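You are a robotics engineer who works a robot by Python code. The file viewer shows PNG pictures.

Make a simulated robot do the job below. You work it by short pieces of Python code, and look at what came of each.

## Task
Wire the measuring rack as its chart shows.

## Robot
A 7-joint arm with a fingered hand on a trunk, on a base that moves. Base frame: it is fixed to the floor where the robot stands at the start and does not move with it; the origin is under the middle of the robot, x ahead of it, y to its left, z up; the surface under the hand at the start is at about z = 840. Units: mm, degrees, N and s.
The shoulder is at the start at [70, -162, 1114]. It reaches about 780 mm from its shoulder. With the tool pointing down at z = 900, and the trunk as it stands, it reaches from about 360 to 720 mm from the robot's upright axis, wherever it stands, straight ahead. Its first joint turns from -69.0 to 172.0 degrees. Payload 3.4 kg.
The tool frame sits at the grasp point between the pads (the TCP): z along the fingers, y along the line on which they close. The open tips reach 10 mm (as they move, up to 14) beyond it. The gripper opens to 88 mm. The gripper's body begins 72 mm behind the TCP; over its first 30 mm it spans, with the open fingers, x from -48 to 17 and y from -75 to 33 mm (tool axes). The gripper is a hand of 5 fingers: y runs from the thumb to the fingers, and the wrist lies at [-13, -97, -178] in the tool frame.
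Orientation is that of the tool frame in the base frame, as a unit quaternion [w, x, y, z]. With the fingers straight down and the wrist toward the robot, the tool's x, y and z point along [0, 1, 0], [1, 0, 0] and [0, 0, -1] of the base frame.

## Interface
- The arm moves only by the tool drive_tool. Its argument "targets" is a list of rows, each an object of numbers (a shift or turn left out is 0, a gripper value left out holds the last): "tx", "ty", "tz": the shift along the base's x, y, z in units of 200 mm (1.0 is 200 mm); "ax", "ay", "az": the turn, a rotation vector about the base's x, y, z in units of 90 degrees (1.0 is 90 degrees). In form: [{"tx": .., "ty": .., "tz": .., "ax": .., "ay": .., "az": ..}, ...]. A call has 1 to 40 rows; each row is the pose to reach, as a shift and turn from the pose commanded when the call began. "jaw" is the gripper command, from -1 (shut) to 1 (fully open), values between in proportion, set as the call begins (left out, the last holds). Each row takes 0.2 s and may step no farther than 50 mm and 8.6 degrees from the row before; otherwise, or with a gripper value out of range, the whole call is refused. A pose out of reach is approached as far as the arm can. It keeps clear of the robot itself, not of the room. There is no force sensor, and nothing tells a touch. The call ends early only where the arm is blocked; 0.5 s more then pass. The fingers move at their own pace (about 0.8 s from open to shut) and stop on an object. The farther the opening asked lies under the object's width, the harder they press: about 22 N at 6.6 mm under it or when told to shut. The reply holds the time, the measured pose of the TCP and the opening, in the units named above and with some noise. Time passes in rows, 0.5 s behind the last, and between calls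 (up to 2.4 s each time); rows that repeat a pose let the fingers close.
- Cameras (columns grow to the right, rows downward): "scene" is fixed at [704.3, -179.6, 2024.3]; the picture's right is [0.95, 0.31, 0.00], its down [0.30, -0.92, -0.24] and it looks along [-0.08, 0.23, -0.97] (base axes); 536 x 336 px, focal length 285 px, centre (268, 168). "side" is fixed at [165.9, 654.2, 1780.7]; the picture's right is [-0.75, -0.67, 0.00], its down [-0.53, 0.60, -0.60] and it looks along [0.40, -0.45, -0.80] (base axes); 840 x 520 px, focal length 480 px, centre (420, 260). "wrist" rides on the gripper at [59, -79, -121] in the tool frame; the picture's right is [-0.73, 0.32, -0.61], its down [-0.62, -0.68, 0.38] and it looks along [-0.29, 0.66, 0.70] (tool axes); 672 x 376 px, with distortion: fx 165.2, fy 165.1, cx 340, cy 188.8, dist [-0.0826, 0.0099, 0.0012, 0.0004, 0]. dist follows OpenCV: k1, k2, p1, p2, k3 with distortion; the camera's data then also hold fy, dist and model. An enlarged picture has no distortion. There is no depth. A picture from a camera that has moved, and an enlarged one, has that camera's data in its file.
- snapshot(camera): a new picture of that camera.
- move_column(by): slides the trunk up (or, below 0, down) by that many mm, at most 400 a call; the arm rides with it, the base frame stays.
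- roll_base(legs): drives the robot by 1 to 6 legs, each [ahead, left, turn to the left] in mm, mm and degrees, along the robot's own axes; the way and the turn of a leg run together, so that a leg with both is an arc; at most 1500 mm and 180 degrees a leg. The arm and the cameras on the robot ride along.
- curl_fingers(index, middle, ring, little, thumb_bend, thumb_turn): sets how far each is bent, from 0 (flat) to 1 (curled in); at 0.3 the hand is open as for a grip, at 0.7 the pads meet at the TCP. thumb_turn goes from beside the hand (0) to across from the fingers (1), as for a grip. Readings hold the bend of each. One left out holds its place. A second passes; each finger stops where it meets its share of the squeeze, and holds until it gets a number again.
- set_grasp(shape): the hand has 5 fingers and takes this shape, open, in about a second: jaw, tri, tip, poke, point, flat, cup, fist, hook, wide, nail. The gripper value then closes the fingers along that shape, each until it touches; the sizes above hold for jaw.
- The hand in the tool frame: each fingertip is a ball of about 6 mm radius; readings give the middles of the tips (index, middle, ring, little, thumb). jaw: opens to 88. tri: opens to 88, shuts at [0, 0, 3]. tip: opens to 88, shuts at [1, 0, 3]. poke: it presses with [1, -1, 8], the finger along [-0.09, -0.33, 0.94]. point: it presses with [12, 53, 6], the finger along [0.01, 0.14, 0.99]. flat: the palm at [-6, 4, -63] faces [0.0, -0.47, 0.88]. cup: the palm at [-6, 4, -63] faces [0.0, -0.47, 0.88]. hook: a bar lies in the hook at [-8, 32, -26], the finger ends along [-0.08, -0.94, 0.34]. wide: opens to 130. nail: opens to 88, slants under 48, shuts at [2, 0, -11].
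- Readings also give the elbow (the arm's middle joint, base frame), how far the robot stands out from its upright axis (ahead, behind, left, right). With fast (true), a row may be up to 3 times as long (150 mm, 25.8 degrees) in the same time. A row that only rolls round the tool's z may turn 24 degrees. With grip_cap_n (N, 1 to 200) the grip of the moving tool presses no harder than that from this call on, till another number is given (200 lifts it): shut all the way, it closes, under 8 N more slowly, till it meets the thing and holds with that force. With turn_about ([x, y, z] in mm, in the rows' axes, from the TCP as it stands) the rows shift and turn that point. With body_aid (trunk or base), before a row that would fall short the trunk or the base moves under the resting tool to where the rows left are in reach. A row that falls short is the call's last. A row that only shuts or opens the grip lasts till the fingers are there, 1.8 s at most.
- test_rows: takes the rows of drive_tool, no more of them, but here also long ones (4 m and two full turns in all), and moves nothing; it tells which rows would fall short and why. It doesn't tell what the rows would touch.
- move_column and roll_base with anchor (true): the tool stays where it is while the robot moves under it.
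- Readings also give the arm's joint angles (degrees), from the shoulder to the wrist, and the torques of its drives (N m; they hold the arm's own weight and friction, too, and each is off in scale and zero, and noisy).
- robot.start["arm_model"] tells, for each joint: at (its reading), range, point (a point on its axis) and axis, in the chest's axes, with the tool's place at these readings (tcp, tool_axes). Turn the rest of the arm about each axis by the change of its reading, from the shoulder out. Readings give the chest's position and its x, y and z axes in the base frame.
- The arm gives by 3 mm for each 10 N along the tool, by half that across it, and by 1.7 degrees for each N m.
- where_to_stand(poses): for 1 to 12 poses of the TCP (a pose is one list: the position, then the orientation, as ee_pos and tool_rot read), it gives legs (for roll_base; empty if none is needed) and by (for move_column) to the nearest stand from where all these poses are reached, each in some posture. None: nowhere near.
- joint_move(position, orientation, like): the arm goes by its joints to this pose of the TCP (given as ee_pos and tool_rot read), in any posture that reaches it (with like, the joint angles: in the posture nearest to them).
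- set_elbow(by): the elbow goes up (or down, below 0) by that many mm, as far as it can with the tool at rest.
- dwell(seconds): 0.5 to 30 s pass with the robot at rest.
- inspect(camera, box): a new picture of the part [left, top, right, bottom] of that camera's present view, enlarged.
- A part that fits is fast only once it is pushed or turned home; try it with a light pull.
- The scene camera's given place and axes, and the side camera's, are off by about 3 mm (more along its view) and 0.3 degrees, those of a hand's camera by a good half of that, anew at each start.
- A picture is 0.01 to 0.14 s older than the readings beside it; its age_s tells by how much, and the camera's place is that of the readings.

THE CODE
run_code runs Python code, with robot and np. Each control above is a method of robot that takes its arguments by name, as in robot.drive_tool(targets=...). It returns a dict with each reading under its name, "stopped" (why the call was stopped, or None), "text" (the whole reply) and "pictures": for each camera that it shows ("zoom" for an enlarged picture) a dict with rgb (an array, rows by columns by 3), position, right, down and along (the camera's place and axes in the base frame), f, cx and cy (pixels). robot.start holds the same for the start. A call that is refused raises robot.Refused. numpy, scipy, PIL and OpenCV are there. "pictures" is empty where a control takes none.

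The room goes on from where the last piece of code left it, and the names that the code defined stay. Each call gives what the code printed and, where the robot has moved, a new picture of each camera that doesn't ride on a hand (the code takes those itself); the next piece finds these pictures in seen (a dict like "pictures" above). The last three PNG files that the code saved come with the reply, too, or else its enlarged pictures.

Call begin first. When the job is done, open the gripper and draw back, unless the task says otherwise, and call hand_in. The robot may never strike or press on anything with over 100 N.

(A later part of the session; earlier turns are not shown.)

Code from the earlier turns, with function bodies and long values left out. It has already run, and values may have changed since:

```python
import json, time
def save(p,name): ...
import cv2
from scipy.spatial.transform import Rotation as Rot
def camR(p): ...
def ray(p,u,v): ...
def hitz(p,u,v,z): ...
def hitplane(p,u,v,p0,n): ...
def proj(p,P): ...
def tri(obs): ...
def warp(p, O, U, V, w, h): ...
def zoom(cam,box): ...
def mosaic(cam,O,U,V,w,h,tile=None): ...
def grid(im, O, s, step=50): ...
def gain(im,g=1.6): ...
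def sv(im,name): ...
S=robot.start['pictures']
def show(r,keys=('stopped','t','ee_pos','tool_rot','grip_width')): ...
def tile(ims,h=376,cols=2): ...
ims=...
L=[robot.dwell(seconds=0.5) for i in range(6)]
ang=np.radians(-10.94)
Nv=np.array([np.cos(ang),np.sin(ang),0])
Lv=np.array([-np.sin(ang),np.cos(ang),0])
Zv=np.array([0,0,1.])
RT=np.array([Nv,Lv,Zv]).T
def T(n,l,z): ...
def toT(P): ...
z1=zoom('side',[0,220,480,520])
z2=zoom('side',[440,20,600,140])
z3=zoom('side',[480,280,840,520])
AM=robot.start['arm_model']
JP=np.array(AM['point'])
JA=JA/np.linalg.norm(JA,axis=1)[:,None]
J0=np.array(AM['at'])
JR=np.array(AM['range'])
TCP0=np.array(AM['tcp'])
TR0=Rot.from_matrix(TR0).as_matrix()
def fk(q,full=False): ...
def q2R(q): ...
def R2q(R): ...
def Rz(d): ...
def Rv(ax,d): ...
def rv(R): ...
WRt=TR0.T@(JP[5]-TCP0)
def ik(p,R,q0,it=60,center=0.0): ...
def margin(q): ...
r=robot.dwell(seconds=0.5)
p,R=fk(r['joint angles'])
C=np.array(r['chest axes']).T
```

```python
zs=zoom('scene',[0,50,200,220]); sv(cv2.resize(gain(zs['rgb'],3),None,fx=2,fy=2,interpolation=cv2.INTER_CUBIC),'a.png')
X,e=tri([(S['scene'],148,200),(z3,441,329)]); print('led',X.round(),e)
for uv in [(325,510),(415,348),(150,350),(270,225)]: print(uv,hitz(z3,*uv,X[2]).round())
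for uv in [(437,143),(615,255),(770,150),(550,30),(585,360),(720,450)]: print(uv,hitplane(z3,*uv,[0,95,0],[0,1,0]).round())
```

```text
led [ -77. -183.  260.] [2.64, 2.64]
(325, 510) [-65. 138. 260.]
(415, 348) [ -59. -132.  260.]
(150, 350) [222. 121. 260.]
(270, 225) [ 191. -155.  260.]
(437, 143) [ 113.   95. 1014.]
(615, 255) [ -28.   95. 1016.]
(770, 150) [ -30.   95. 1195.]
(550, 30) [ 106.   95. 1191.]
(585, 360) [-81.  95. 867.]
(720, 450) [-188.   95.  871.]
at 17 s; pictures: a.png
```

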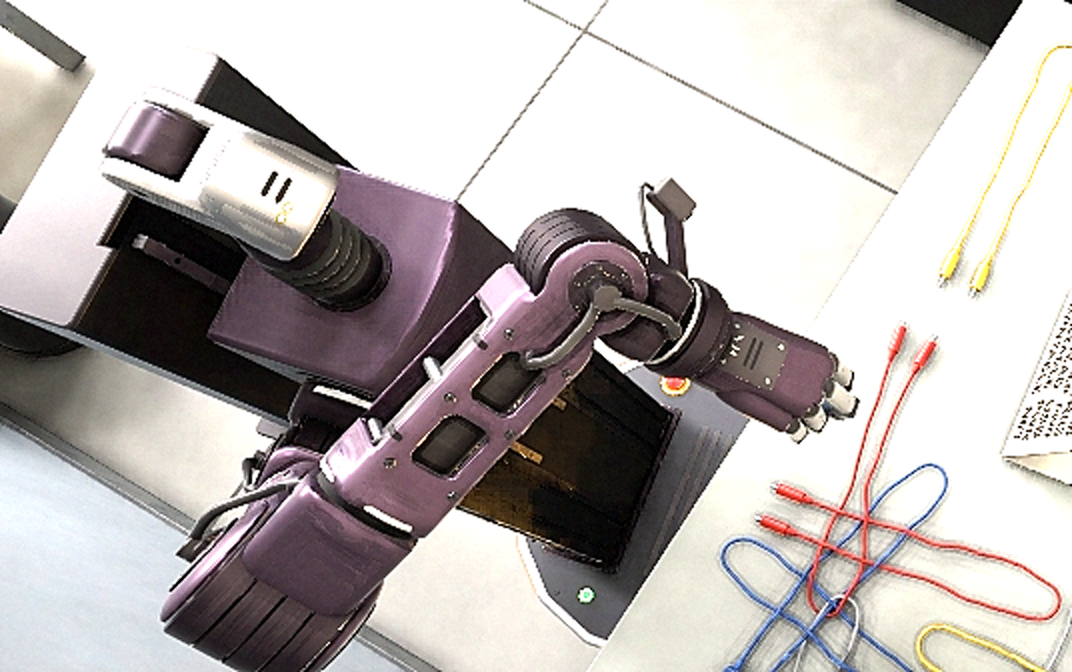

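```python
JK=[np.array([[0,-a[2],a[1]],[a[2],0,-a[0]],[-a[1],a[0],0]]) for a in JA];JK2=[k@k for k in JK];I3=np.eye(3)
def fk(q,full=False):
    R=I3;t=np.zeros(3);pts=np.zeros((7,3));axs=np.zeros((7,3))
    d=np.radians(np.asarray(q)-J0);s=np.sin(d);c=1-np.cos(d)
    for i in range(7):
        pts[i]=R@JP[i]+t;axs[i]=R@JA[i]
        R=R@(I3+s[i]*JK[i]+c[i]*JK2[i]);t=pts[i]-R@JP[i]
    if full: return R@TCP0+t,R@TR0,pts,axs
    return R@TCP0+t,R@TR0
def logR(R): return cv2.Rodrigues(R)[0].ravel()
def ik(p,R,q0,it=60,center=0.0):
    q=np.array(q0,float)
    for k in range(it):
        pp,RR,pts,axs=fk(q,True)
        e=np.r_[p-pp,logR(R@RR.T)*200]
        J=np.vstack([np.cross(axs,pp-pts).T,axs.T*200])
        Jp=J.T@np.linalg.inv(J@J.T+25*np.eye(6))
        dq=np.degrees(Jp@e)
        if center>0 and k<it-6:
            m=np.minimum(q-JR[:,0],JR[:,1]-q); g=-np.sign(q-JR.mean(1))*np.exp(-m/15)*center
            dq=dq+(np.eye(7)-Jp@J)@g
        s=np.abs(dq).max()
        if s>20: dq*=20/s
        q=np.clip(q+dq,JR[:,0],JR[:,1])
        if s<0.02: break
    pp,RR=fk(q)
    return q,np.linalg.norm(p-pp)+np.degrees(np.linalg.norm(logR(R@RR.T)))*3
rng=np.random.default_rng(0)
def chest_of(stand):
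    n,l,hd,z=stand   # table frame, heading relative to the table normal, chest height
    return T(n,l,z), RT@Rz(hd)
def sols(P,R,ch,n=12,seeds=()):
    cp,cR=ch; p=cR.T@(P-cp); Rr=cR.T@R; out=[]
    for s in list(seeds)+[rng.uniform(JR[:,0]*0.8,JR[:,1]*0.8) for i in range(n)]:
        q,e=ik(p,Rr,s,it=50,center=25)
        if e<1:
            el=cR@fk(q,True)[2][3]+cp
            if not any(np.abs(q-o[1]).max()<8 for o in out): out.append((margin(q),q,el))
    return sorted(out,key=lambda o:-o[0])
def graspR(yaw,th):
    # yaw: plug direction in the table frame; th: tilt of the fingers toward the plug's tip
    a=RT@np.array([np.cos(np.radians(yaw)),np.sin(np.radians(yaw)),0]);b=np.cross(Zv,a)
    z=np.sin(np.radians(th))*a-np.cos(np.radians(th))*Zv;y=-b
    return np.array([np.cross(y,z),y,z]).T
def chartR(yaw,lean=30):
    a=RT@np.array([np.cos(np.radians(yaw)),np.sin(np.radians(yaw)),0]);s,c=np.sin(np.radians(lean)),np.cos(np.radians(lean))
    y=c*a-s*Zv;z=-s*a-c*Zv
    return np.array([np.cross(y,z),y,z]).T
def pr(tag,ss,k=2):
    print(tag,[(round(m),q.round().astype(int).tolist(),toT(el).round().astype(int).tolist()) for m,q,el in ss[:k]])
t0=time.time()
for stand in [(220,360,30,1450),(180,360,45,1450)]:
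    ch=chest_of(stand); print(stand)
    pr('chart',sols(T(628,420,1080),chartR(7),ch))
    pr('lift',sols(T(700,400,1420),chartR(0,15),ch))
    pr('land',sols(T(800,400,1370),chartR(0,15),ch))
    pr('put',sols(T(862,400,1337),chartR(0),ch))
for stand in [(220,360,30,1300),(120,360,30,1300),(120,360,30,1200)]:
    ch=chest_of(stand); print(stand)
    for l in [610,366,120]:
        for z in [900,1020]: pr((l,z),sols(T(710,l,z),graspR(0,35),ch),1)
print(time.time()-t0)
```

```text
(220, 360, 30, 1450)
chart [(19, [85, 48, -120, 115, -117, 62, -80], [660, 184, 1416]), (18, [84, 48, -119, 115, 63, -63, 100], [660, 182, 1414])]
lift [(8, [-22, 139, 34, 114, 110, -69, 79], [554, 150, 1668]), (2, [150, 47, -134, 114, 104, -79, 82], [579, 136, 1635])]
land [(8, [-40, 139, 35, 95, 105, -64, 68], [605, 177, 1623]), (8, [-39, 139, 35, 95, -75, 64, -112], [605, 177, 1624])]
put [(8, [115, -6, 125, 56, -128, -73, -9], [606, 405, 1566]), (3, [113, -7, 119, 56, 58, 76, 169], [606, 413, 1556])]
(180, 360, 45, 1450)
chart [(19, [77, 71, -111, 115, -118, 62, -88], [628, 180, 1412]), (18, [76, 71, -109, 115, 62, -63, 92], [627, 179, 1410])]
lift [(13, [-2, 134, 4, 113, 110, -67, 72], [524, 163, 1664]), (5, [146, -18, 121, 113, -127, -49, -31], [417, 475, 1692])]
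land [(18, [-22, 129, 9, 93, 107, -62, 61], [580, 197, 1624]), (18, [-21, 129, 8, 93, -73, 61, -119], [580, 198, 1625])]
put [(8, [-51, 135, 17, 51, -46, 73, -151], [629, 281, 1569]), (8, [-52, 134, 20, 51, 133, -73, 30], [629, 279, 1567])]
(220, 360, 30, 1300)
(610, 900) []
(610, 1020) []
(366, 900) []
(366, 1020) []
(120, 900) [(13, [-4, -9, 43, 115, -34, -68, 89], [347, 279, 991])]
(120, 1020) [(10, [94, -9, 131, 134, -1, -40, -42], [613, 436, 1303])]
(120, 360, 30, 1300)
(610, 900) []
(610, 1020) []
(366, 900) [(4, [24, -19, 25, 80, -71, -74, 117], [342, 404, 1040])]
(366, 1020) []
(120, 900) [(19, [17, -4, 51, 95, -42, -60, 83], [354, 312, 1010])]
(120, 1020) [(18, [97, -4, 129, 112, -8, -20, -41], [529, 410, 1323])]
(120, 360, 30, 1200)
(610, 900) []
(610, 1020) []
(366, 900) []
(366, 1020) []
(120, 900) [(17, [91, -6, 126, 110, -14, -21, -29], [524, 419, 1189])]
(120, 1020) [(16, [112, -7, 122, 119, -35, -17, -26], [505, 415, 1305])]
5.522158145904541
at 17 s; pictures: none, as the robot has not moved
```

```python
def stand_ok(n,l,hd):
    R=Rz(hd)[:2,:2]
    cs=np.array([[-55,-140],[-55,140],[-225,-140],[-225,140]])@R.T+[n,l]
    if cs[:,0].max()>259-15: return False
    for leg in [(340,-377),(340,673)]:
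        if np.hypot(leg[0]-n,leg[1]-l)<261+30+15: return False
    if n+261>300 and (l>375 or l<-85):  # side rails unknown
        return False
    return l>-120
res=[]
t0=time.time()
for hd in [0,30,60,90]:
  for (n,l) in [(100,370),(30,500),(30,650),(30,800)]:
    for z in [1200,1300,1400]:
        if not stand_ok(n,l,hd): continue
        ch=chest_of((n,l,hd,z)); ms=[]
        for ll in [610,450,300,120]:
            mm=[]
            for zz in [900,1020]:
                ss=[s for s in sols(T(710,ll,zz),graspR(0,35),ch,n=6,seeds=[[90,10,120,100,-14,-21,-29],[80,50,-120,100,-100,60,-80]]) if s[2][2]>1080]
                mm.append(ss[0][0] if ss else -1)
            ms.append(round(min(mm)))
        print((n,l,hd,z),ms)
print(time.time()-t0)
```

```text
(100, 370, 0, 1200) [-1, -1, 3, 5]
(100, 370, 0, 1300) [-1, -1, 3, 6]
(100, 370, 0, 1400) [-1, -1, -1, 15]
(30, 500, 0, 1200) [-1, 1, 7, 16]
(30, 500, 0, 1300) [-1, -1, 10, -1]
(30, 500, 0, 1400) [-1, -1, -1, -1]
(30, 650, 0, 1200) [1, 7, 14, -1]
(30, 650, 0, 1300) [-1, 10, 20, -1]
(30, 650, 0, 1400) [-1, -1, -1, -1]
(30, 800, 0, 1200) [7, 14, -1, -1]
(30, 800, 0, 1300) [10, 20, -1, -1]
(30, 800, 0, 1400) [-1, -1, -1, -1]
(100, 370, 30, 1200) [-1, -1, -1, 19]
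(100, 370, 30, 1300) [-1, -1, -1, 19]
(100, 370, 30, 1400) [-1, -1, 8, 19]
(30, 500, 30, 1200) [-1, 3, 15, 28]
(30, 500, 30, 1300) [-1, 6, 15, 33]
(30, 500, 30, 1400) [-1, -1, 20, -1]
(30, 650, 30, 1200) [3, 15, 25, 31]
(30, 650, 30, 1300) [6, 16, 33, -1]
(30, 650, 30, 1400) [-1, 22, -1, -1]
(30, 800, 30, 1200) [16, 25, 40, -1]
(30, 800, 30, 1300) [17, 33, -1, -1]
(30, 800, 30, 1400) [19, -1, -1, -1]
(100, 370, 60, 1200) [6, 14, 22, 25]
(100, 370, 60, 1300) [8, 15, 15, 19]
(100, 370, 60, 1400) [-1, 15, 17, 31]
(30, 500, 60, 1200) [19, 17, 34, 40]
(30, 500, 60, 1300) [20, 27, 37, 35]
(30, 500, 60, 1400) [-1, 27, 36, -1]
(30, 650, 60, 1200) [28, 24, 30, -1]
(30, 650, 60, 1300) [27, 28, 28, -1]
(30, 650, 60, 1400) [15, 35, -1, -1]
(30, 800, 60, 1200) [36, 30, 14, -1]
(30, 800, 60, 1300) [41, 28, -1, -1]
(30, 800, 60, 1400) [32, -1, -1, -1]
(100, 370, 90, 1200) [32, 29, 25, 38]
(100, 370, 90, 1300) [32, 27, 32, 42]
(100, 370, 90, 1400) [25, 32, 40, 40]
(30, 500, 90, 1200) [20, 37, 43, 24]
(30, 500, 90, 1300) [36, 34, 34, -1]
(30, 500, 90, 1400) [32, 44, 18, -1]
(30, 650, 90, 1200) [37, 43, 37, -1]
(30, 650, 90, 1300) [34, 41, -1, -1]
(30, 650, 90, 1400) [42, 18, -1, -1]
(30, 800, 90, 1200) [42, 37, -1, -1]
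(30, 800, 90, 1300) [44, -1, -1, -1]
(30, 800, 90, 1400) [2, -1, -1, -1]
56.557398557662964
at 17 s; pictures: none, as the robot has not moved
```

```python
ST={'r':r}
def upd(r):
    ST['r']=r
    if r['stopped']: print('STOPPED:',r['stopped'])
    return r
def pose():
    r=ST['r']; return np.array(r['ee_pos'],float),q2R(r['tool_rot'])
def chest():
    r=ST['r']; return np.array(r['chest position'],float),np.array(r['chest axes'],float).T
def joints(): return np.array(ST['r']['joint angles'],float)
def status():
    r=ST['r'];p,R=pose();b=r['robot x, y, heading'];bt=toT([b[0],b[1],0])
    print('t',r['t'],'tcpT',toT(p).round(1),'grip',r['grip_width'],'q',np.round(r['joint angles']).astype(int).tolist(),'base',bt[:2].round(),round(b[2]+10.94,1),'chest z',r['chest position'][2],'elbow',toT(r['elbow']).round())
def row(dp,dr):
    return dict(tx=float(dp[0]/200),ty=float(dp[1]/200),tz=float(dp[2]/200),ax=float(dr[0]/90),ay=float(dr[1]/90),az=float(dr[2]/90))
def path_rows(wps,p0,R0,step,rstep):
    out=[];p,R=p0,R0
    for P,Q in wps:
        P=p if P is None else np.asarray(P,float);Q=R if Q is None else Q
        w=rv(Q@R.T);n=int(max(1,np.ceil(np.linalg.norm(P-p)/step),np.ceil(np.linalg.norm(w)/rstep)))
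        for i in range(1,n+1):
            out.append((p+(P-p)*i/n,Rot.from_rotvec(np.radians(w)*i/n).as_matrix()@R))
        p,R=P,Q
    return out
def drive(wps,step=30,rstep=6,test=True,**kw):
    p0,R0=pose();L=path_rows(wps,p0,R0,step,rstep)
    i=0
    while i<len(L):
        j=i;rows=[]
        while j<len(L) and len(rows)<40:
            w=rv(L[j][1]@R0.T)
            if np.linalg.norm(w)>150: break
            rows.append(row(L[j][0]-p0,w));j+=1
        if test:
            t=robot.test_rows(targets=rows)['text']
            if not t.startswith('every row is in reach'): print(t); raise RuntimeError('not in reach')
        r=upd(robot.drive_tool(targets=rows,**kw))
        if r['stopped']: print(r['text'].split('\n')[0]); raise RuntimeError('stopped')
        p0,R0=L[j-1];i=j
    return r
def goto(P,R=None,fix=0,**kw):
    r=drive([(P,R)],**kw)
    for k in range(fix):
        p,Q=pose()
        if np.linalg.norm(p-P)<0.25 and (R is None or np.linalg.norm(rv(R@Q.T))<0.25): break
        r=drive([(P,R)],test=False)
    return r
def rel(d,**kw):
    p,R=pose(); return drive([(p+RT@np.array(d,float),None)],**kw)
def grip(j,n=4,**kw): return upd(robot.drive_tool(targets=[{}]*n,jaw=float(j),**kw))
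def gw(w): return w/44-1
def shape(s): return upd(robot.set_grasp(shape=s))
def column(z): return upd(robot.move_column(by=float(z-ST['r']['chest position'][2])))
def base_now():
    b=ST['r']['robot x, y, heading'];bt=toT([b[0],b[1],0]);return bt[0],bt[1],b[2]+10.94
def base_to(n,l,hd,**kw):
    # straight leg then turn on the spot
    n0,l0,h0=base_now(); d=Rz(h0).T@np.array([n-n0,l-l0,0]); legs=[]
    if np.hypot(d[0],d[1])>1: legs.append([float(d[0]),float(d[1]),0])
    if abs(hd-h0)>0.3: legs.append([0,0,float(hd-h0)])
    return upd(robot.roll_base(legs=legs,**kw))
def jmove(P,R,like=None):
    kw={} if like is None else dict(like=[float(x) for x in like])
    return upd(robot.joint_move(position=[float(x) for x in P],orientation=R2q(R),**kw))
def snap(c='wrist'): return robot.snapshot(camera=c)['pictures'][c]
column(1450); status()
base_to(20,340,35); status()
base_to(195,360,35); status()
```

```text
t 21.7 tcpT [ 446.3   91.  1565.7] grip 16.4 q [147, 19, -106, 91, 109, -81, 68] base [1. 1.] 11.0 chest z 1446.6 elbow [ 279. -187. 1697.]
t 25.4 tcpT [ 392.2  600.3 1567.6] grip 16.4 q [147, 19, -106, 90, 109, -81, 67] base [ 20. 335.] 34.9 chest z 1447.1 elbow [ 352.  281. 1695.]
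t 27.6 tcpT [ 567.1  624.1 1567.4] grip 16.4 q [147, 19, -106, 90, 109, -81, 67] base [195. 361.] 34.5 chest z 1446.7 elbow [ 525.  305. 1697.]
at 28 s; pictures: scene, side
```

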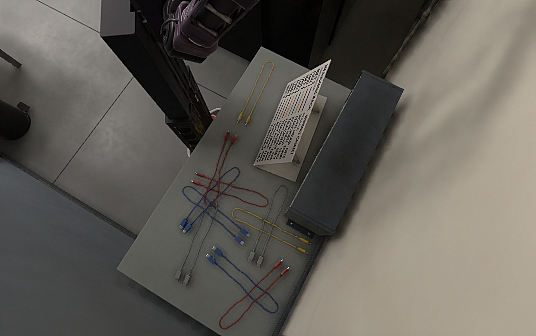

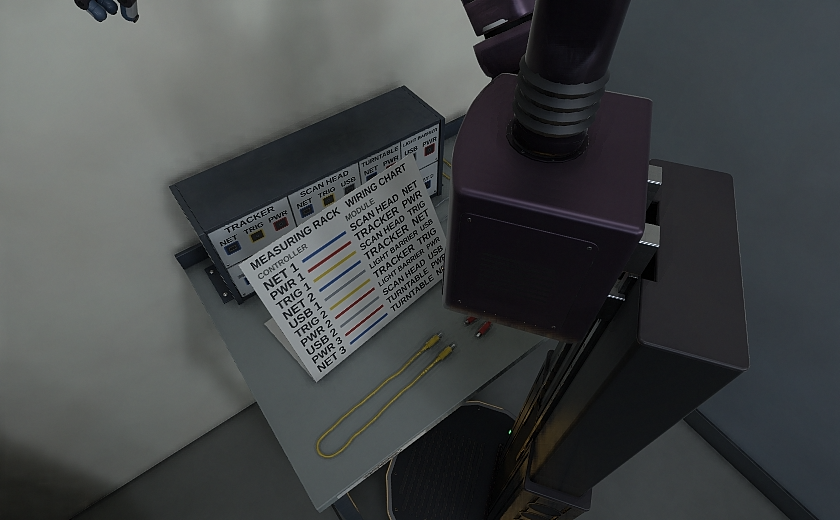

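```python
def follow(q,wps,ch,p0,R0,step=25,rstep=5):
    cp,cR=ch;ms=[];qs=[]
    for P,R in path_rows(wps,p0,R0,step,rstep):
        q2,e=ik(cR.T@(P-cp),cR.T@R,q,it=16,center=12)
        if e>1.5 or np.abs(q2-q).max()>45: return -1,qs
        q=q2;ms.append(margin(q));qs.append(q)
    return min(ms),qs
ch=chest()
g0=(T(650,420,1150),chartR(7))
wps=[(T(628,420,1080),chartR(7)),(T(570,420,1120),chartR(7,15)),(T(600,400,1410),chartR(0,15)),(T(810,400,1410),chartR(0,15)),(T(810,400,1365),chartR(0,15)),(T(852,400,1337),chartR(0)),(T(875,400,1385),chartR(0))]
for m,q,el in sols(*g0,ch,n=40):
    mm,qs=follow(q,wps,ch,*g0)
    print(round(m),q.round(),toT(el).round(),'path',round(mm,1),len(qs),qs[-1].round() if qs else '')
for w in wps: pr(toT(w[0]).round(),sols(*w,ch,n=30),4)
```

```text
15 [  99.   57. -122.  115. -104.   66.  -92.] [ 637.  170. 1461.] path -1 9 [ 113.   52. -134.  144. -122.   76.  -54.]
15 [  99.   58. -121.  115.   76.  -66.   88.] [ 637.  169. 1460.] path -1 9 [ 113.   52. -133.  144.   58.  -76.  125.]
6 [-60. 138.  26. 115.  85. -43.  93.] [ 635.  228. 1542.] path -1 1 [-64. 139.  25. 115.  80. -40.  98.]
0 [114. -23. 144. 115.  93.  38. 122.] [ 510.  510. 1545.] path -1 1 [111. -23. 145. 115.  99.  37. 118.]
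0 [114. -23. 144. 115. -87. -38. -58.] [ 510.  510. 1545.] path -1 1 [111. -23. 145. 115. -81. -37. -62.]
[ 628.  420. 1080.] [(19, [84, 55, -118, 113, -116, 62, -85], [639, 180, 1413]), (18, [83, 55, -117, 113, 64, -63, 95], [639, 180, 1412]), (10, [69, 58, -98, 113, 61, -71, 90], [626, 163, 1375])]
[ 570.  420. 1120.] [(5, [95, 49, -132, 138, -137, 76, -51], [648, 210, 1448]), (5, [94, 50, -131, 138, 43, -76, 128], [648, 208, 1445])]
[ 600.  400. 1410.] [(9, [-9, 138, 29, 131, 112, -69, 92], [505, 139, 1678])]
[ 810.  400. 1410.] [(9, [132, -14, 124, 83, -126, -58, -20], [508, 446, 1639]), (8, [-35, 139, 29, 83, -68, 67, -124], [582, 197, 1631]), (7, [129, -16, 119, 83, 59, 61, 157], [510, 456, 1629]), (3, [137, 49, -133, 83, -80, 78, -120], [602, 180, 1594])]
[ 810.  400. 1365.] [(11, [-39, 136, 29, 88, 107, -63, 61], [594, 193, 1613]), (8, [128, -15, 126, 88, -121, -52, -25], [516, 454, 1624]), (7, [126, -16, 122, 88, 63, 54, 154], [516, 462, 1615]), (5, [131, 52, -130, 88, -86, 76, -116], [612, 172, 1569])]
[ 852.  400. 1337.] [(7, [115, 1, 123, 53, -129, -74, -9], [596, 406, 1561]), (3, [112, 0, 117, 53, 57, 77, 169], [596, 413, 1552]), (3, [-57, 144, 32, 53, 130, -74, 35], [629, 259, 1566]), (2, [-57, 145, 30, 53, -49, 73, -146], [628, 261, 1568])]
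[ 875.  400. 1385.] []
at 28 s; pictures: none, as the robot has not moved
```

```python
ch=chest_of((195,360,35,1447))
for lean,phi in [(20,0),(20,20),(24,20),(24,30)]:
    def cR_(yaw,ln): 
        R=chartR(yaw,ln); return R@Rv([0,1,0],phi)
    print(lean,phi,'tool z',toT(cR_(0,lean)[:,2]).round(2))
    g0=(T(628+80+15,420,1080+250+50),cR_(7,lean))
    wps=[(T(708,420,1330),cR_(7,lean)),(T(645,420,1375),cR_(4,15)),(T(645,400,1410),cR_(0,15)),(T(810,400,1410),cR_(0,15)),(T(810,400,1365),cR_(0,15)),(T(852,400,1337),cR_(0,lean)),(T(868,400,1385),cR_(0,lean))]
    for m,q,el in sols(*g0,ch,n=20):
        mm,qs=follow(q,wps,ch,*g0)
        print('  ',round(m),q.round(),toT(el).round(),'path',round(mm,1),len(qs),qs[-1].round() if qs else '')
```

```text
20 0 tool z [-0.34 -0.   -0.94]
   11 [ -29.  136.   28.  104.  -69.   65. -115.] [ 571.  179. 1638.] path 4.3 24 [ -50.  143.   32.   58.  -58.   71. -140.]
   3 [ 140.   53. -133.  104.  -78.   78. -111.] [ 596.  161. 1592.] path -1 8 [ 152.   54. -135.  125.  -80.   81.  -89.]
   3 [ 140.   53. -133.  104.  102.  -78.   69.] [ 596.  161. 1592.] path -1 8 [ 152.   54. -135.  125.  100.  -81.   91.]
   2 [ 142.  -21.  135.  104. -126.  -51.  -29.] [ 453.  460. 1666.] path -1 3 [ 139.  -22.  139.  111. -118.  -43.  -36.]
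   0 [140. -23. 133. 104.  56.  53. 149.] [ 452.  465. 1661.] path -1 3 [139. -23. 138. 111.  63.  44. 143.]
20 20 tool z [-0.32  0.34 -0.88]
   22 [-23. 125.  24. 109. 111. -55.  71.] [ 565.  120. 1607.] path 12.1 24 [-46. 132.  34.  67. 125. -60.  47.]
   22 [ -22.  125.   23.  109.  -68.   54. -109.] [ 563.  121. 1610.] path 12.1 24 [ -45.  133.   31.   67.  -53.   59. -134.]
   9 [ 143.  -14.  133.  109. -110.  -56.  -38.] [ 475.  427. 1680.] path 0.0 24 [ 125.    3.  124.   67. -114.  -66.  -15.]
   9 [143. -14. 133. 109.  70.  57. 142.] [ 475.  429. 1678.] path 0.0 24 [123.   1. 121.  67.  70.  68. 163.]
   8 [ 133.   68. -120.  109.   98.  -73.   76.] [ 593.  105. 1532.] path -1 8 [ 143.   73. -119.  131.   92.  -80.   98.]
24 20 tool z [-0.38  0.34 -0.86]
   22 [-25. 125.  25. 105. 117. -57.  67.] [ 569.  127. 1607.] path 12.1 24 [-49. 133.  35.  61. 130. -65.  43.]
   21 [ -24.  126.   24.  105.  -63.   56. -113.] [ 567.  128. 1611.] path 12.1 24 [ -47.  135.   31.   61.  -47.   63. -138.]
   10 [141. -13. 132. 105.  66.  60. 146.] [ 484.  428. 1673.] path 0.0 24 [121.   4. 121.  61.  67.  73. 168.]
   7 [ 134.   66. -121.  105.  -77.   74. -106.] [ 595.  111. 1537.] path -1 8 [ 143.   73. -119.  131.  -88.   80.  -82.]
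   7 [ 133.   67. -121.  105.  102.  -74.   74.] [ 596.  111. 1537.] path -1 8 [ 143.   73. -119.  131.   92.  -80.   98.]
24 30 tool z [-0.35  0.5  -0.79]
   28 [-21. 119.  22. 108. 116. -51.  71.] [ 564.  100. 1587.] path 9.0 24 [-47. 128.  35.  66. 132. -58.  47.]
   26 [ -20.  121.   20.  108.  -62.   50. -110.] [ 561.  102. 1594.] path 9.0 24 [ -45.  129.   31.   66.  -44.   57. -135.]
   14 [ 143.   -8.  133.  108. -108.  -61.  -36.] [ 494.  404. 1682.] path 3.3 24 [ 126.    7.  128.   66. -112.  -69.  -13.]
   10 [ 126.   74. -112.  108.  -79.   71. -102.] [ 589.   88. 1506.] path -1 8 [ 129.   81. -104.  135.  -91.   78.  -79.]
   10 [ 125.   74. -110.  108.  100.  -71.   78.] [ 590.   88. 1504.] path -1 8 [ 129.   81. -104.  135.   89.  -78.  101.]
at 28 s; pictures: none, as the robot has not moved
```

```python
def cR_(yaw,ln,phi=20): return chartR(yaw,ln)@Rv([0,1,0],phi)
base_to(115,360,35); shape('jaw'); status()
try:
    jmove(T(650,420,1420),cR_(7,24),like=[-25,125,25,105,117,-57,67])
except robot.Refused as e: print('refused',e)
status()
w=snap(); sv(gain(w['rgb']),'a.png')
```

```text
t 30.6 tcpT [ 485.5  624.4 1567.3] grip 79.9 q [147, 19, -106, 90, 109, -81, 67] base [115. 357.] 34.9 chest z 1447.1 elbow [ 445.  304. 1696.]
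t 35.8 tcpT [ 650.2  421.1 1419.3] grip 85.6 q [-23, 128, 27, 100, 122, -62, 63] base [115. 357.] 34.9 chest z 1447.0 elbow [ 482.  136. 1622.]
at 36 s; pictures: scene, side, a.png
```

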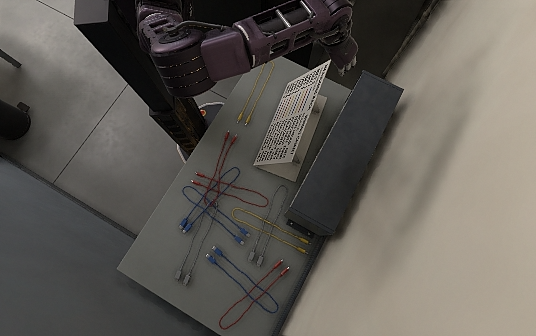

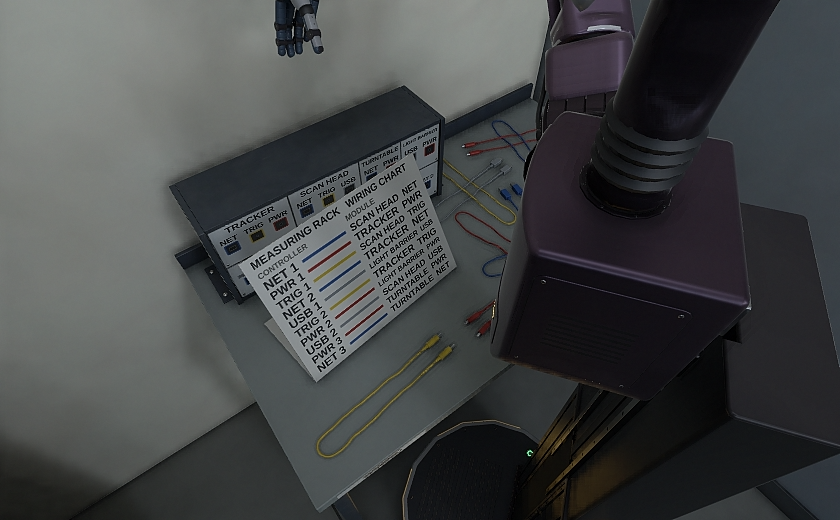

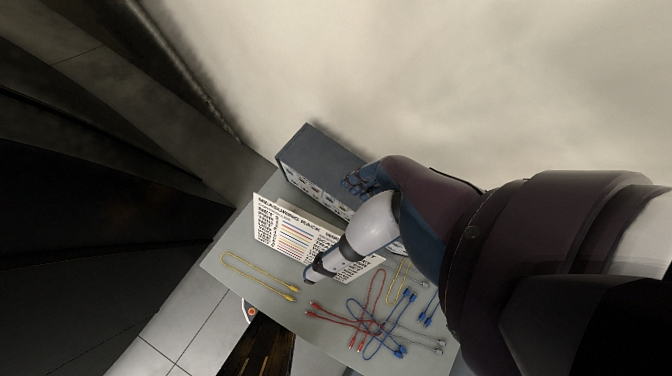

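```python
w0=w
column(1200); status()
w=snap()
CH=dict(TL=np.array([725,497.6,1112.3]),TR=np.array([701.1,83.3,1107.]),BR=np.array([549.7,93.8,852.2]),BL=np.array([579,506.8,853.6]))
RK=dict(TL=np.array([844,503,1097.4]),TR=np.array([734.7,-62.3,1099.3]),TLb=np.array([1004.5,472.1,1098.5]),TRb=np.array([893,-93.9,1097.]))
def draw(p,polys,g=1.5,s=2,col=(0,255,0)):
    im=cv2.resize(gain(p['rgb'],g),None,fx=s,fy=s,interpolation=cv2.INTER_CUBIC)
    for pl in polys:
        pl=np.array(pl,float)
        if len(pl)==1:
            u=(proj(p,pl[0])+0.5)*s-0.5; cv2.drawMarker(im,(int(round(u[0])),int(round(u[1]))),col,cv2.MARKER_CROSS,10,1); continue
        P=np.vstack([np.linspace(a,b,12) for a,b in zip(pl[:-1],pl[1:])])
        P=P[(P-p['position'])@p['along']>5]
        if len(P)<2: continue
        u=(proj(p,P)+0.5)*s-0.5
        cv2.polylines(im,[np.round(np.clip(u,-1e5,1e5)*16).astype(np.int32)],False,col,1,cv2.LINE_AA,4)
    return im
sv(draw(w,[[CH[k] for k in ['TL','TR','BR','BL','TL']],[RK[k] for k in ['TL','TR','TRb','TLb','TL']]]),'a.png')
```

```text
t 39.5 tcpT [ 649.6  420.4 1173.4] grip 85.6 q [-23, 128, 28, 100, 122, -62, 64] base [115. 357.] 34.9 chest z 1201.1 elbow [ 481.  131. 1377.]
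at 39 s; pictures: scene, side, a.png
```

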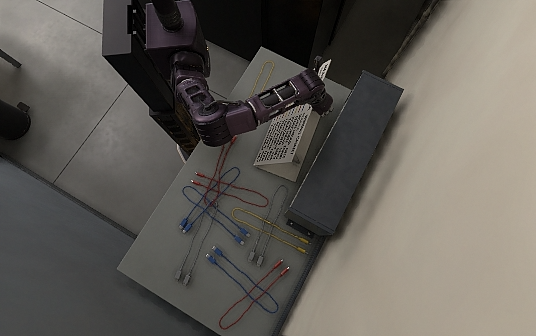

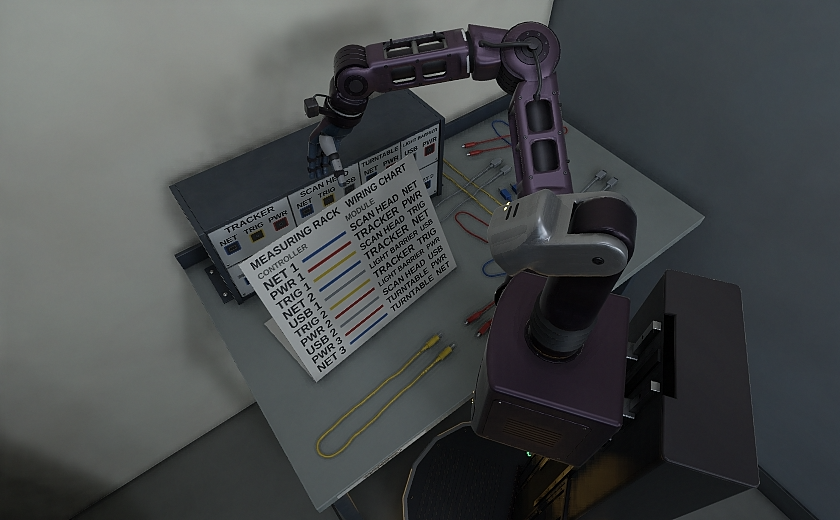

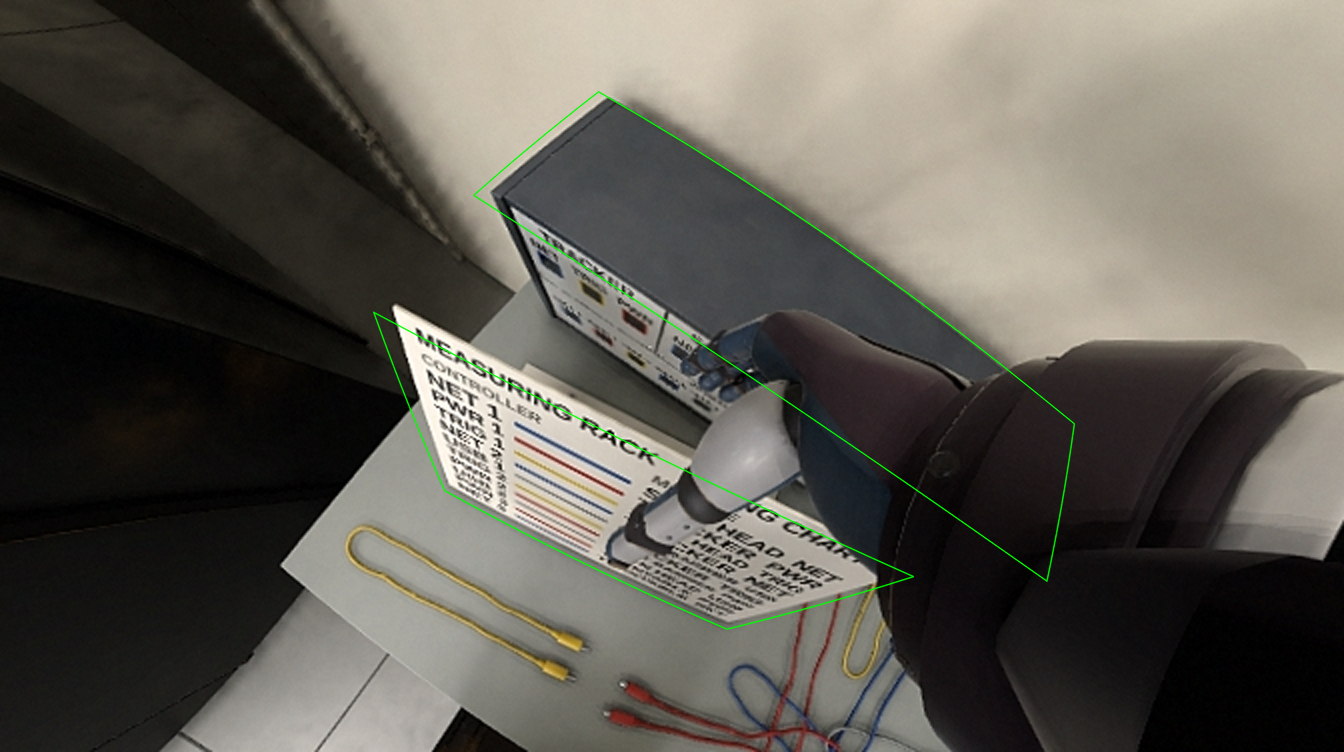

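```python
V=[]
def grab(box=[150,30,480,330]):
    z=zoom('wrist',box); z['pose']=pose(); return z
V.append(grab())
for d in [(-60,80,10),(0,-130,20),(90,60,0)]:
    rel(d); V.append(grab()); status()
print({k:v for k,v in V[0].items() if k!='rgb'})
sv(tile([gain(v['rgb'],1.4) for v in V],h=378),'a.png')
```

```text
t 40.7 tcpT [ 589.8  501.7 1183.6] grip 85.6 q [-28, 137, 39, 106, 121, -60, 81] base [115. 357.] 34.9 chest z 1198.7 elbow [ 487.  180. 1398.]
t 42.4 tcpT [ 589.   370.2 1204.5] grip 85.6 q [-2, 121, 19, 112, 122, -71, 68] base [115. 357.] 34.9 chest z 1200.3 elbow [ 443.   73. 1367.]
t 43.8 tcpT [ 680.2  429.6 1203.5] grip 85.6 q [-27, 134, 30, 87, 129, -66, 56] base [115. 357.] 34.9 chest z 1200.4 elbow [ 490.  163. 1387.]
{'position': array([ 702. ,  304.5, 1326.5]), 'right': array([ 0.3654, -0.9169,  0.1609]), 'down': array([-0.8849, -0.3957, -0.2458]), 'along': array([ 0.289 , -0.0525, -0.9559]), 'f': 174.2, 'cx': 371.1, 'cy': 202.1, 'age_s': 0.027, 'pose': (array([ 717.6,  289.5, 1173.4]), array([[ 0.20097559,  0.91129726, -0.35936906],
       [ 0.92831411, -0.06003479,  0.36691789],
       [ 0.31279663, -0.40734891, -0.85803563]]))}
at 44 s; pictures: scene, side, a.png
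```

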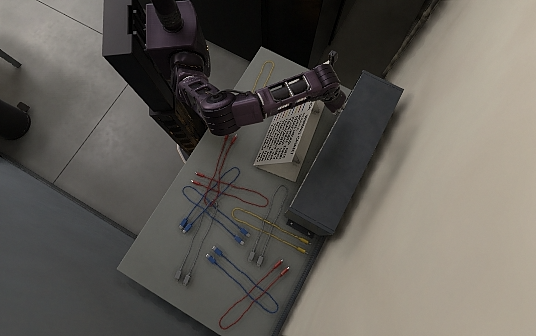

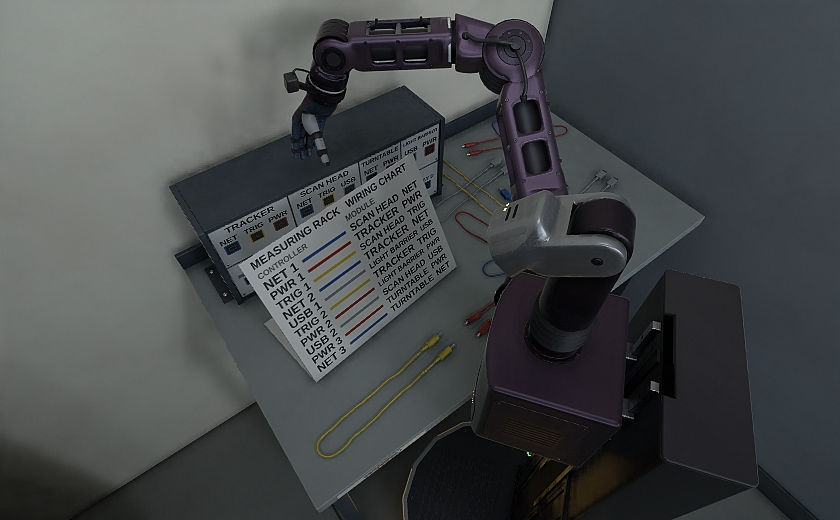

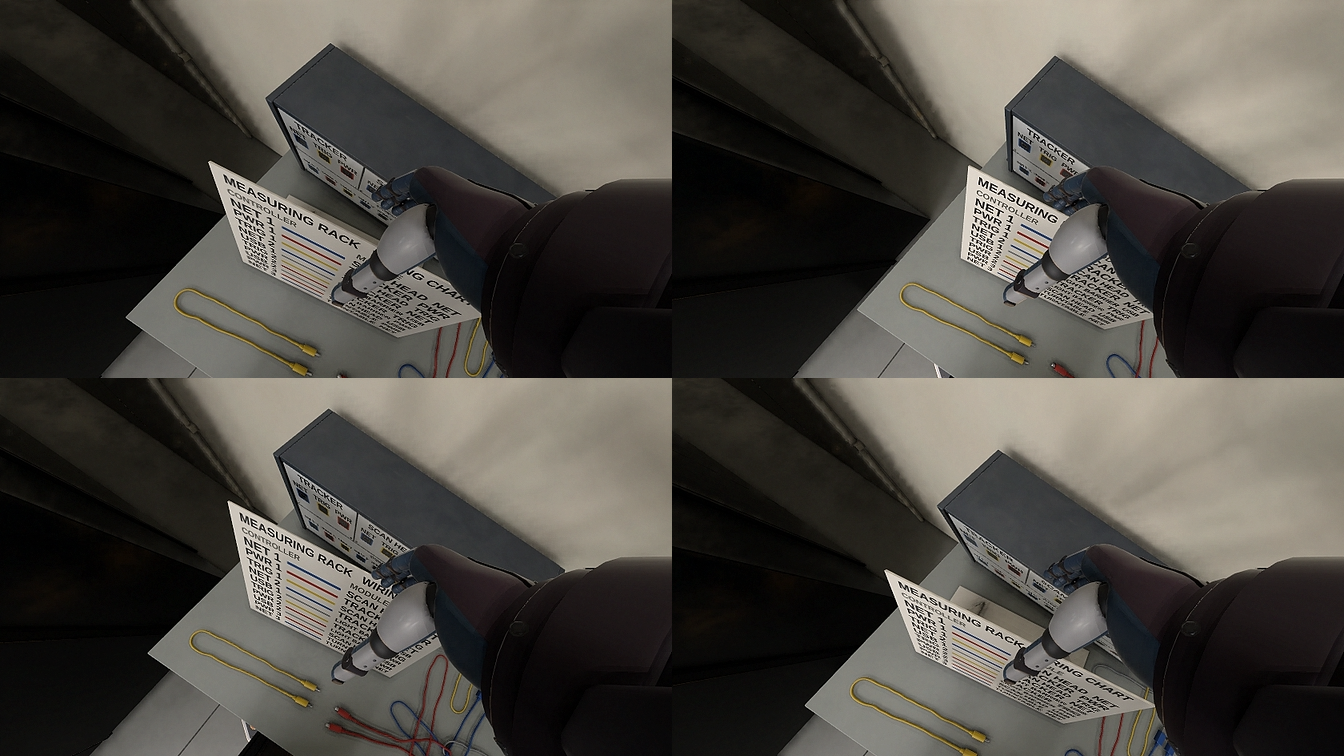

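```python
def ob(*uv):
    out=[]
    for u,v in uv:
        k=int(u>=672)+2*int(v>=378); out.append((V[k],u%672,v%378))
    return out
pts=dict(chartTL=[(209,161),(967,166),(229,502),(885,570)],chartBL=[(241,259),(961,257),(248,606),(917,651)],chartBR=[(402,336),(1105,329),(391,678),(1087,721)],
 rackTL=[(266,98),(1005,107),(273,454),(938,507)],rackTLb=[(331,43),(1057,56),(330,409),(1000,450)],tableFL=[(125,316),(858,311),(148,652),(805,705)],chartTR=[(479,314),(1151,703)])
for k,v in pts.items():
    X,e=tri(ob(*v)); print(k,toT(X).round(1),e)
for k in CH: print('old chart',k,toT(CH[k]).round(1))
for k in RK: print('old rack',k,toT(RK[k]).round(1))
print('wall-floor',toT(hitz(V[1],975-672,158,0)),toT(hitz(V[1],940-672,138,0)),toT(hitz(V[0],280,155,0)))
```

```text
chartTL [ 627.4  629.6 1097.8] [0.98, 1.1, 0.26, 0.18]
chartBL [484.9 604.2 866.9] [4.2, 1.82, 4.34, 5.99]
chartBR [539.3 177.6 847.6] [9.09, 17.43, 17.3, 43.25]
rackTL [ 748.3  652.7 1087.7] [0.75, 0.47, 1.75, 1.6]
rackTLb [ 907.5  646.9 1090.6] [1.43, 0.91, 0.53, 1.78]
tableFL [286.5 714.8 855.5] [3.28, 4.4, 0.55, 1.89]
chartTR [689.9   9.8 850.8] [12.04, 12.04]
old chart TL [ 617.4  626.1 1112.3]
old chart TR [ 672.5  214.8 1107. ]
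old chart BR [521.9 196.4 852.2]
old chart BL [472.3 607.5 853.6]
old rack TL [ 733.2  654.  1097.4]
old rack TR [ 733.2   78.3 1099.3]
old rack TLb [ 896.6  654.2 1098.5]
old rack TRb [ 894.6   77.3 1097. ]
wall-floor [9.72310864e+02 1.16220609e+03 2.27373675e-13] [9.48301803e+02 1.47962149e+03 2.27373675e-13] [ 944.41596157 1233.71277168    0.        ]
at 44 s; pictures: none, as the robot has not moved
```

```python
CH0=dict(TL=T(627.4,629.6,1097.8))
a7=RT@Rz(7.2)@np.array([1,0,0.]);b7=np.cross(Zv,a7);dn=-0.5*a7-0.866*Zv
CH0['TR']=CH0['TL']-b7*418;CH0['BR']=CH0['TR']+dn*297;CH0['BL']=CH0['TL']+dn*297
G=(CH0['TL']+CH0['TR'])/2+dn*35+a7*1.5+b7*2
print(toT(G))
grip(gw(55))
goto(G-dn*75,cR_(7.2,24)); status()
w=snap(); sv(draw(w,[[CH0[k] for k in ['TL','TR','BR','BL','TL']],[G]]),'a.png')
goto(G,cR_(7.2,24),step=10,fix=1); status()
sv(tile([gain(grab([240,130,460,320])['rgb']),gain(zoom('side',[260,120,400,240])['rgb'])]),'b.png')
```

```text
[ 637.47014413  422.22692509 1067.49      ]
t 46.5 tcpT [ 674.6  427.7 1132.3] grip 54.6 q [-30, 130, 25, 97, 122, -55, 60] base [115. 357.] 34.9 chest z 1200.4 elbow [ 497.  155. 1366.]
t 49.1 tcpT [ 637.7  422.2 1066.9] grip 54.6 q [-29, 128, 18, 111, 111, -43, 72] base [115. 357.] 34.9 chest z 1200.4 elbow [ 501.  140. 1358.]
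at 49 s; pictures: scene, side, a.png, b.png
```

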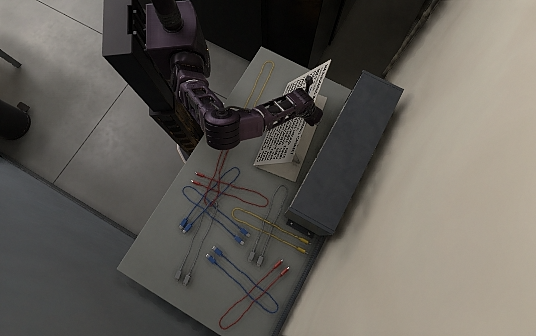

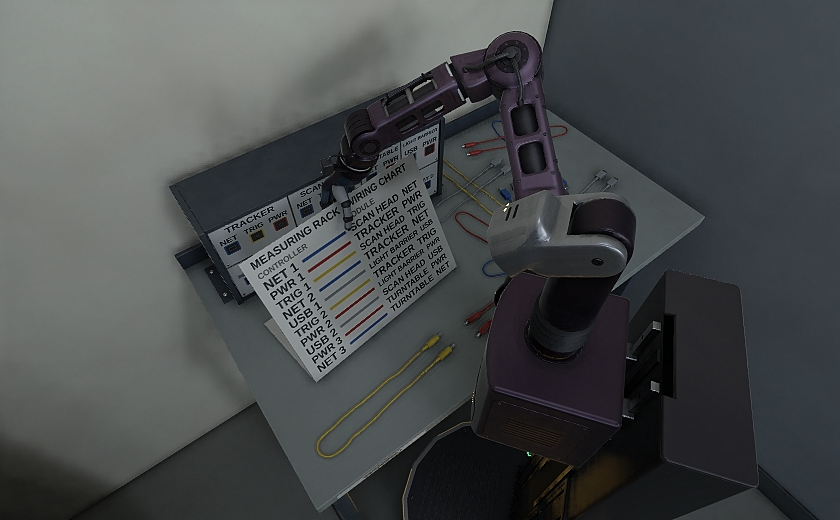

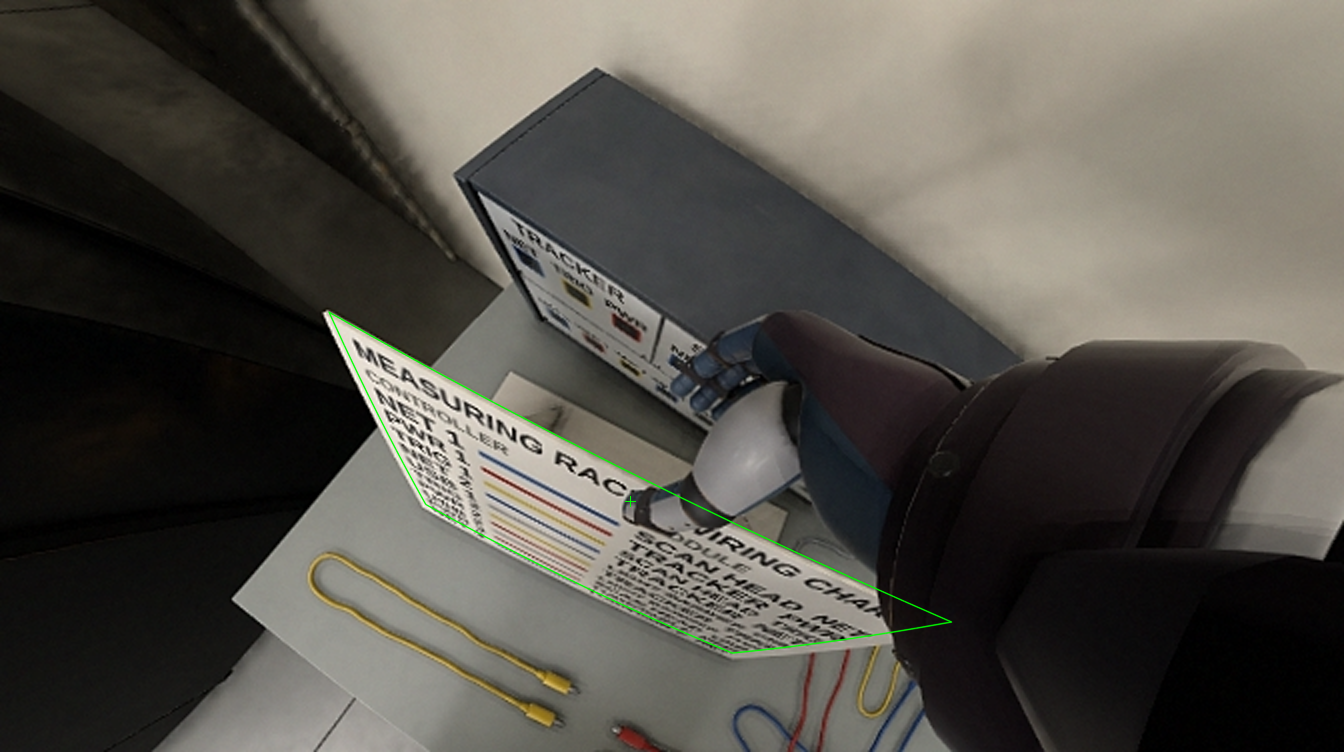

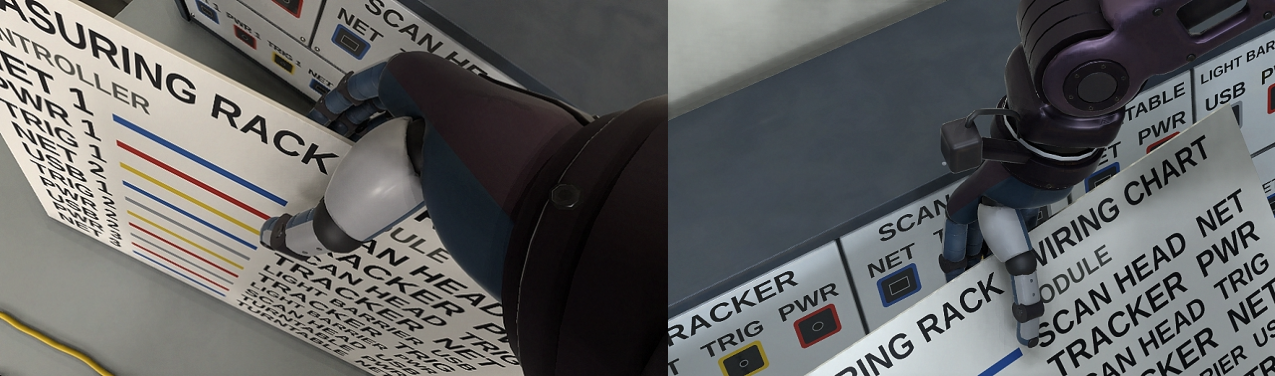

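```python
r=grip(-1,n=6); show(r,('ee_pos','grip_width','bend','fingertips','joint torques'))
hinge=(CH0['BL']+CH0['BR'])/2
def arcpose(P,R,H,axis,d): 
    Q=Rv(axis,d); return H+Q@(P-H),Q@R
G0=pose()
tq0=np.array(r['joint torques'])
P,R=arcpose(*G0,hinge,b7,-2)
print(toT(P)-toT(G0[0]))
r=goto(P,R,step=3); status(); print('err',(pose()[0]-P).round(1),np.array(r['joint torques'])-tq0)
sv(tile([gain(zoom('scene',[240,50,350,190])['rgb'],1.3),gain(zoom('side',[230,140,470,390])['rgb'])]),'b.png')
```

```text
{'ee_pos': [706.2, 293.6, 1067.0], 'grip_width': 0.2, 'bend': [0.72, 0.71, 0.71, 0.72, 0.67, 1.0], 'fingertips': [[4.0, 2.3, 2.2], [-9.6, 0.4, 2.4], [-22.1, 1.3, 0.9], [-36.0, 0.5, -9.5], [0.7, -8.0, 2.9]], 'joint torques': [9.73, 6.9, 3.97, -1.48, -0.15, 0.03, 0.14]}
[-7.91920071 -1.0004277   4.49262505]
t 53.6 tcpT [ 629.8  421.6 1071.1] grip 0.1 q [-26, 128, 16, 115, 107, -42, 76] base [115. 357.] 34.9 chest z 1199.7 elbow [ 494.  138. 1363.]
err [ 0.2  0.3 -0.4] [ 1.31  0.69  0.67  0.07 -0.06  0.29 -0.02]
at 54 s; pictures: scene, side, b.png
```

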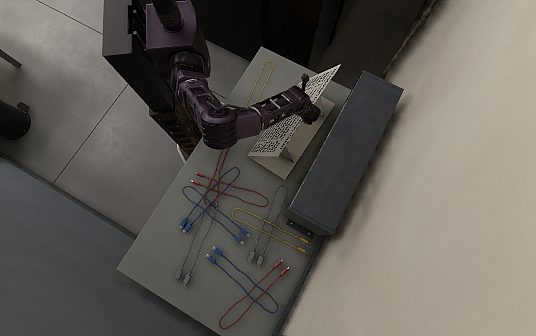

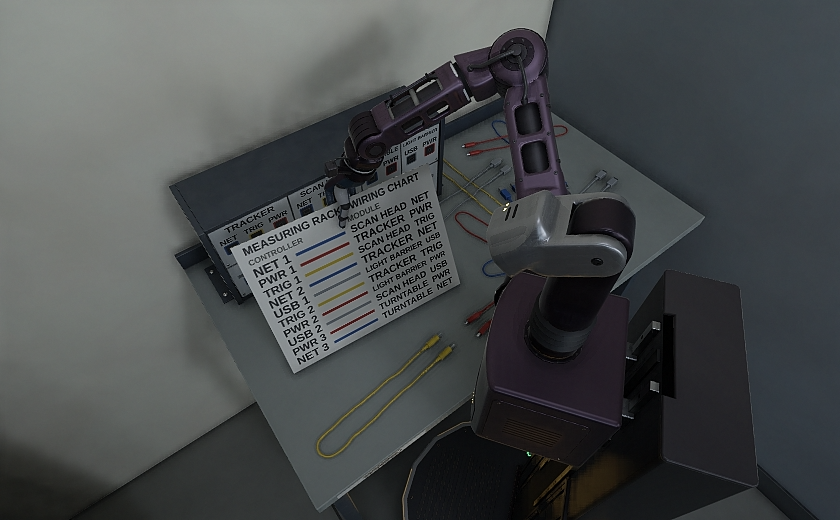

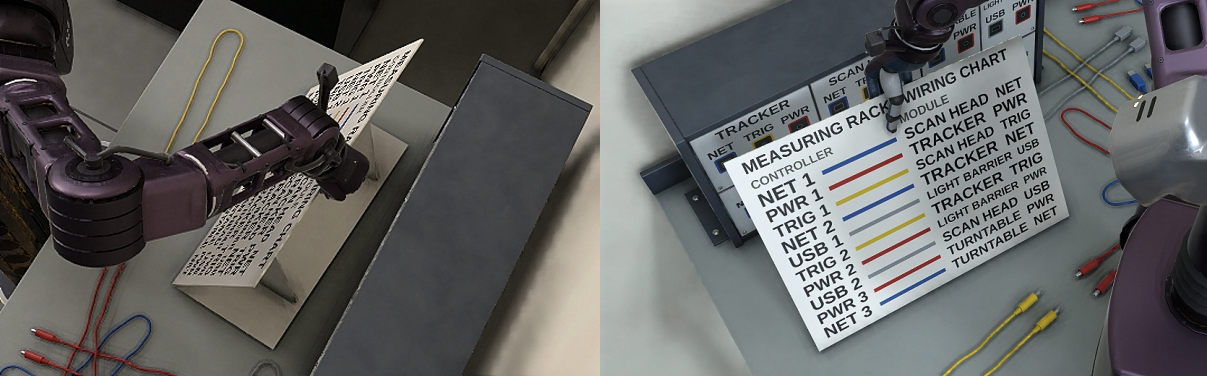

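```python
from scipy.optimize import least_squares
OFF=RT@np.array([11,1,-11.])
def chart_fit(cam,uv,x0=None):
    # uv: TL,TR,BR,BL ; returns yaw, lean, roll and hinge middle (table frame)
    M=np.array([[0,210,297],[0,-210,297],[0,-210,0],[0,210,0.]])
    def Rm(x): return RT@Rz(x[3])@Rv([0,1,0],x[4])@Rv([1,0,0],x[5])
    def f(x): return (proj(cam,M@Rm(x).T+RT@x[:3]-OFF)-np.array(uv)).ravel()
    s=least_squares(f,x0 if x0 is not None else [500,400,850,0,30,0]); return s.x.round(1),np.abs(s.fun).max().round(1)
print('start',chart_fit(S['side'],[(238,264),(412,153),(457,266),(317,381)]))
print('now',chart_fit(seen['side'],[(227,249),(426,161),(460,286),(293,374)]))
a_=RT@Rz(-6)@np.array([1,0,0.]);b_=np.cross(Zv,a_)
p,R=pose();hinge=p-a_*123-Zv*231
P,R2=arcpose(p,R,hinge,b_,-11)
R2=Rv(b_,-7)@R
r=goto(P,R2,step=8); status()
r=rel((-5,0,25),step=5); status(); print(r['fingertips'],np.array(r['joint torques']))
sv(tile([gain(zoom('scene',[240,50,350,190])['rgb'],1.3),gain(zoom('side',[230,140,470,390])['rgb'])]),'b.png')
```

```text
start (array([5.106e+02, 3.994e+02, 8.344e+02, 6.800e+00, 3.140e+01, 1.000e-01]), np.float64(0.6))
now (array([ 5.058e+02,  4.316e+02,  8.412e+02, -5.900e+00,  3.120e+01,
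       -6.000e-01]), np.float64(2.0))
t 55.7 tcpT [ 582.5  424.5 1090.7] grip 0.1 q [-16, 133, 12, 129, 94, -40, 95] base [115. 357.] 34.9 chest z 1199.7 elbow [ 462.  137. 1395.]
t 57.3 tcpT [ 578.3  425.1 1115.7] grip 0.1 q [-13, 133, 14, 128, 100, -43, 91] base [115. 357.] 34.9 chest z 1199.7 elbow [ 452.  130. 1403.]
[[4.6, 5.5, 3.9], [-10.4, 0.2, 1.5], [-21.7, -4.4, -0.2], [-34.8, -0.8, -11.0], [1.0, -7.4, 1.8]] [ 7.94  7.48  4.42 -2.24 -0.34  0.41  0.04]
at 57 s; pictures: scene, side, b.png
```

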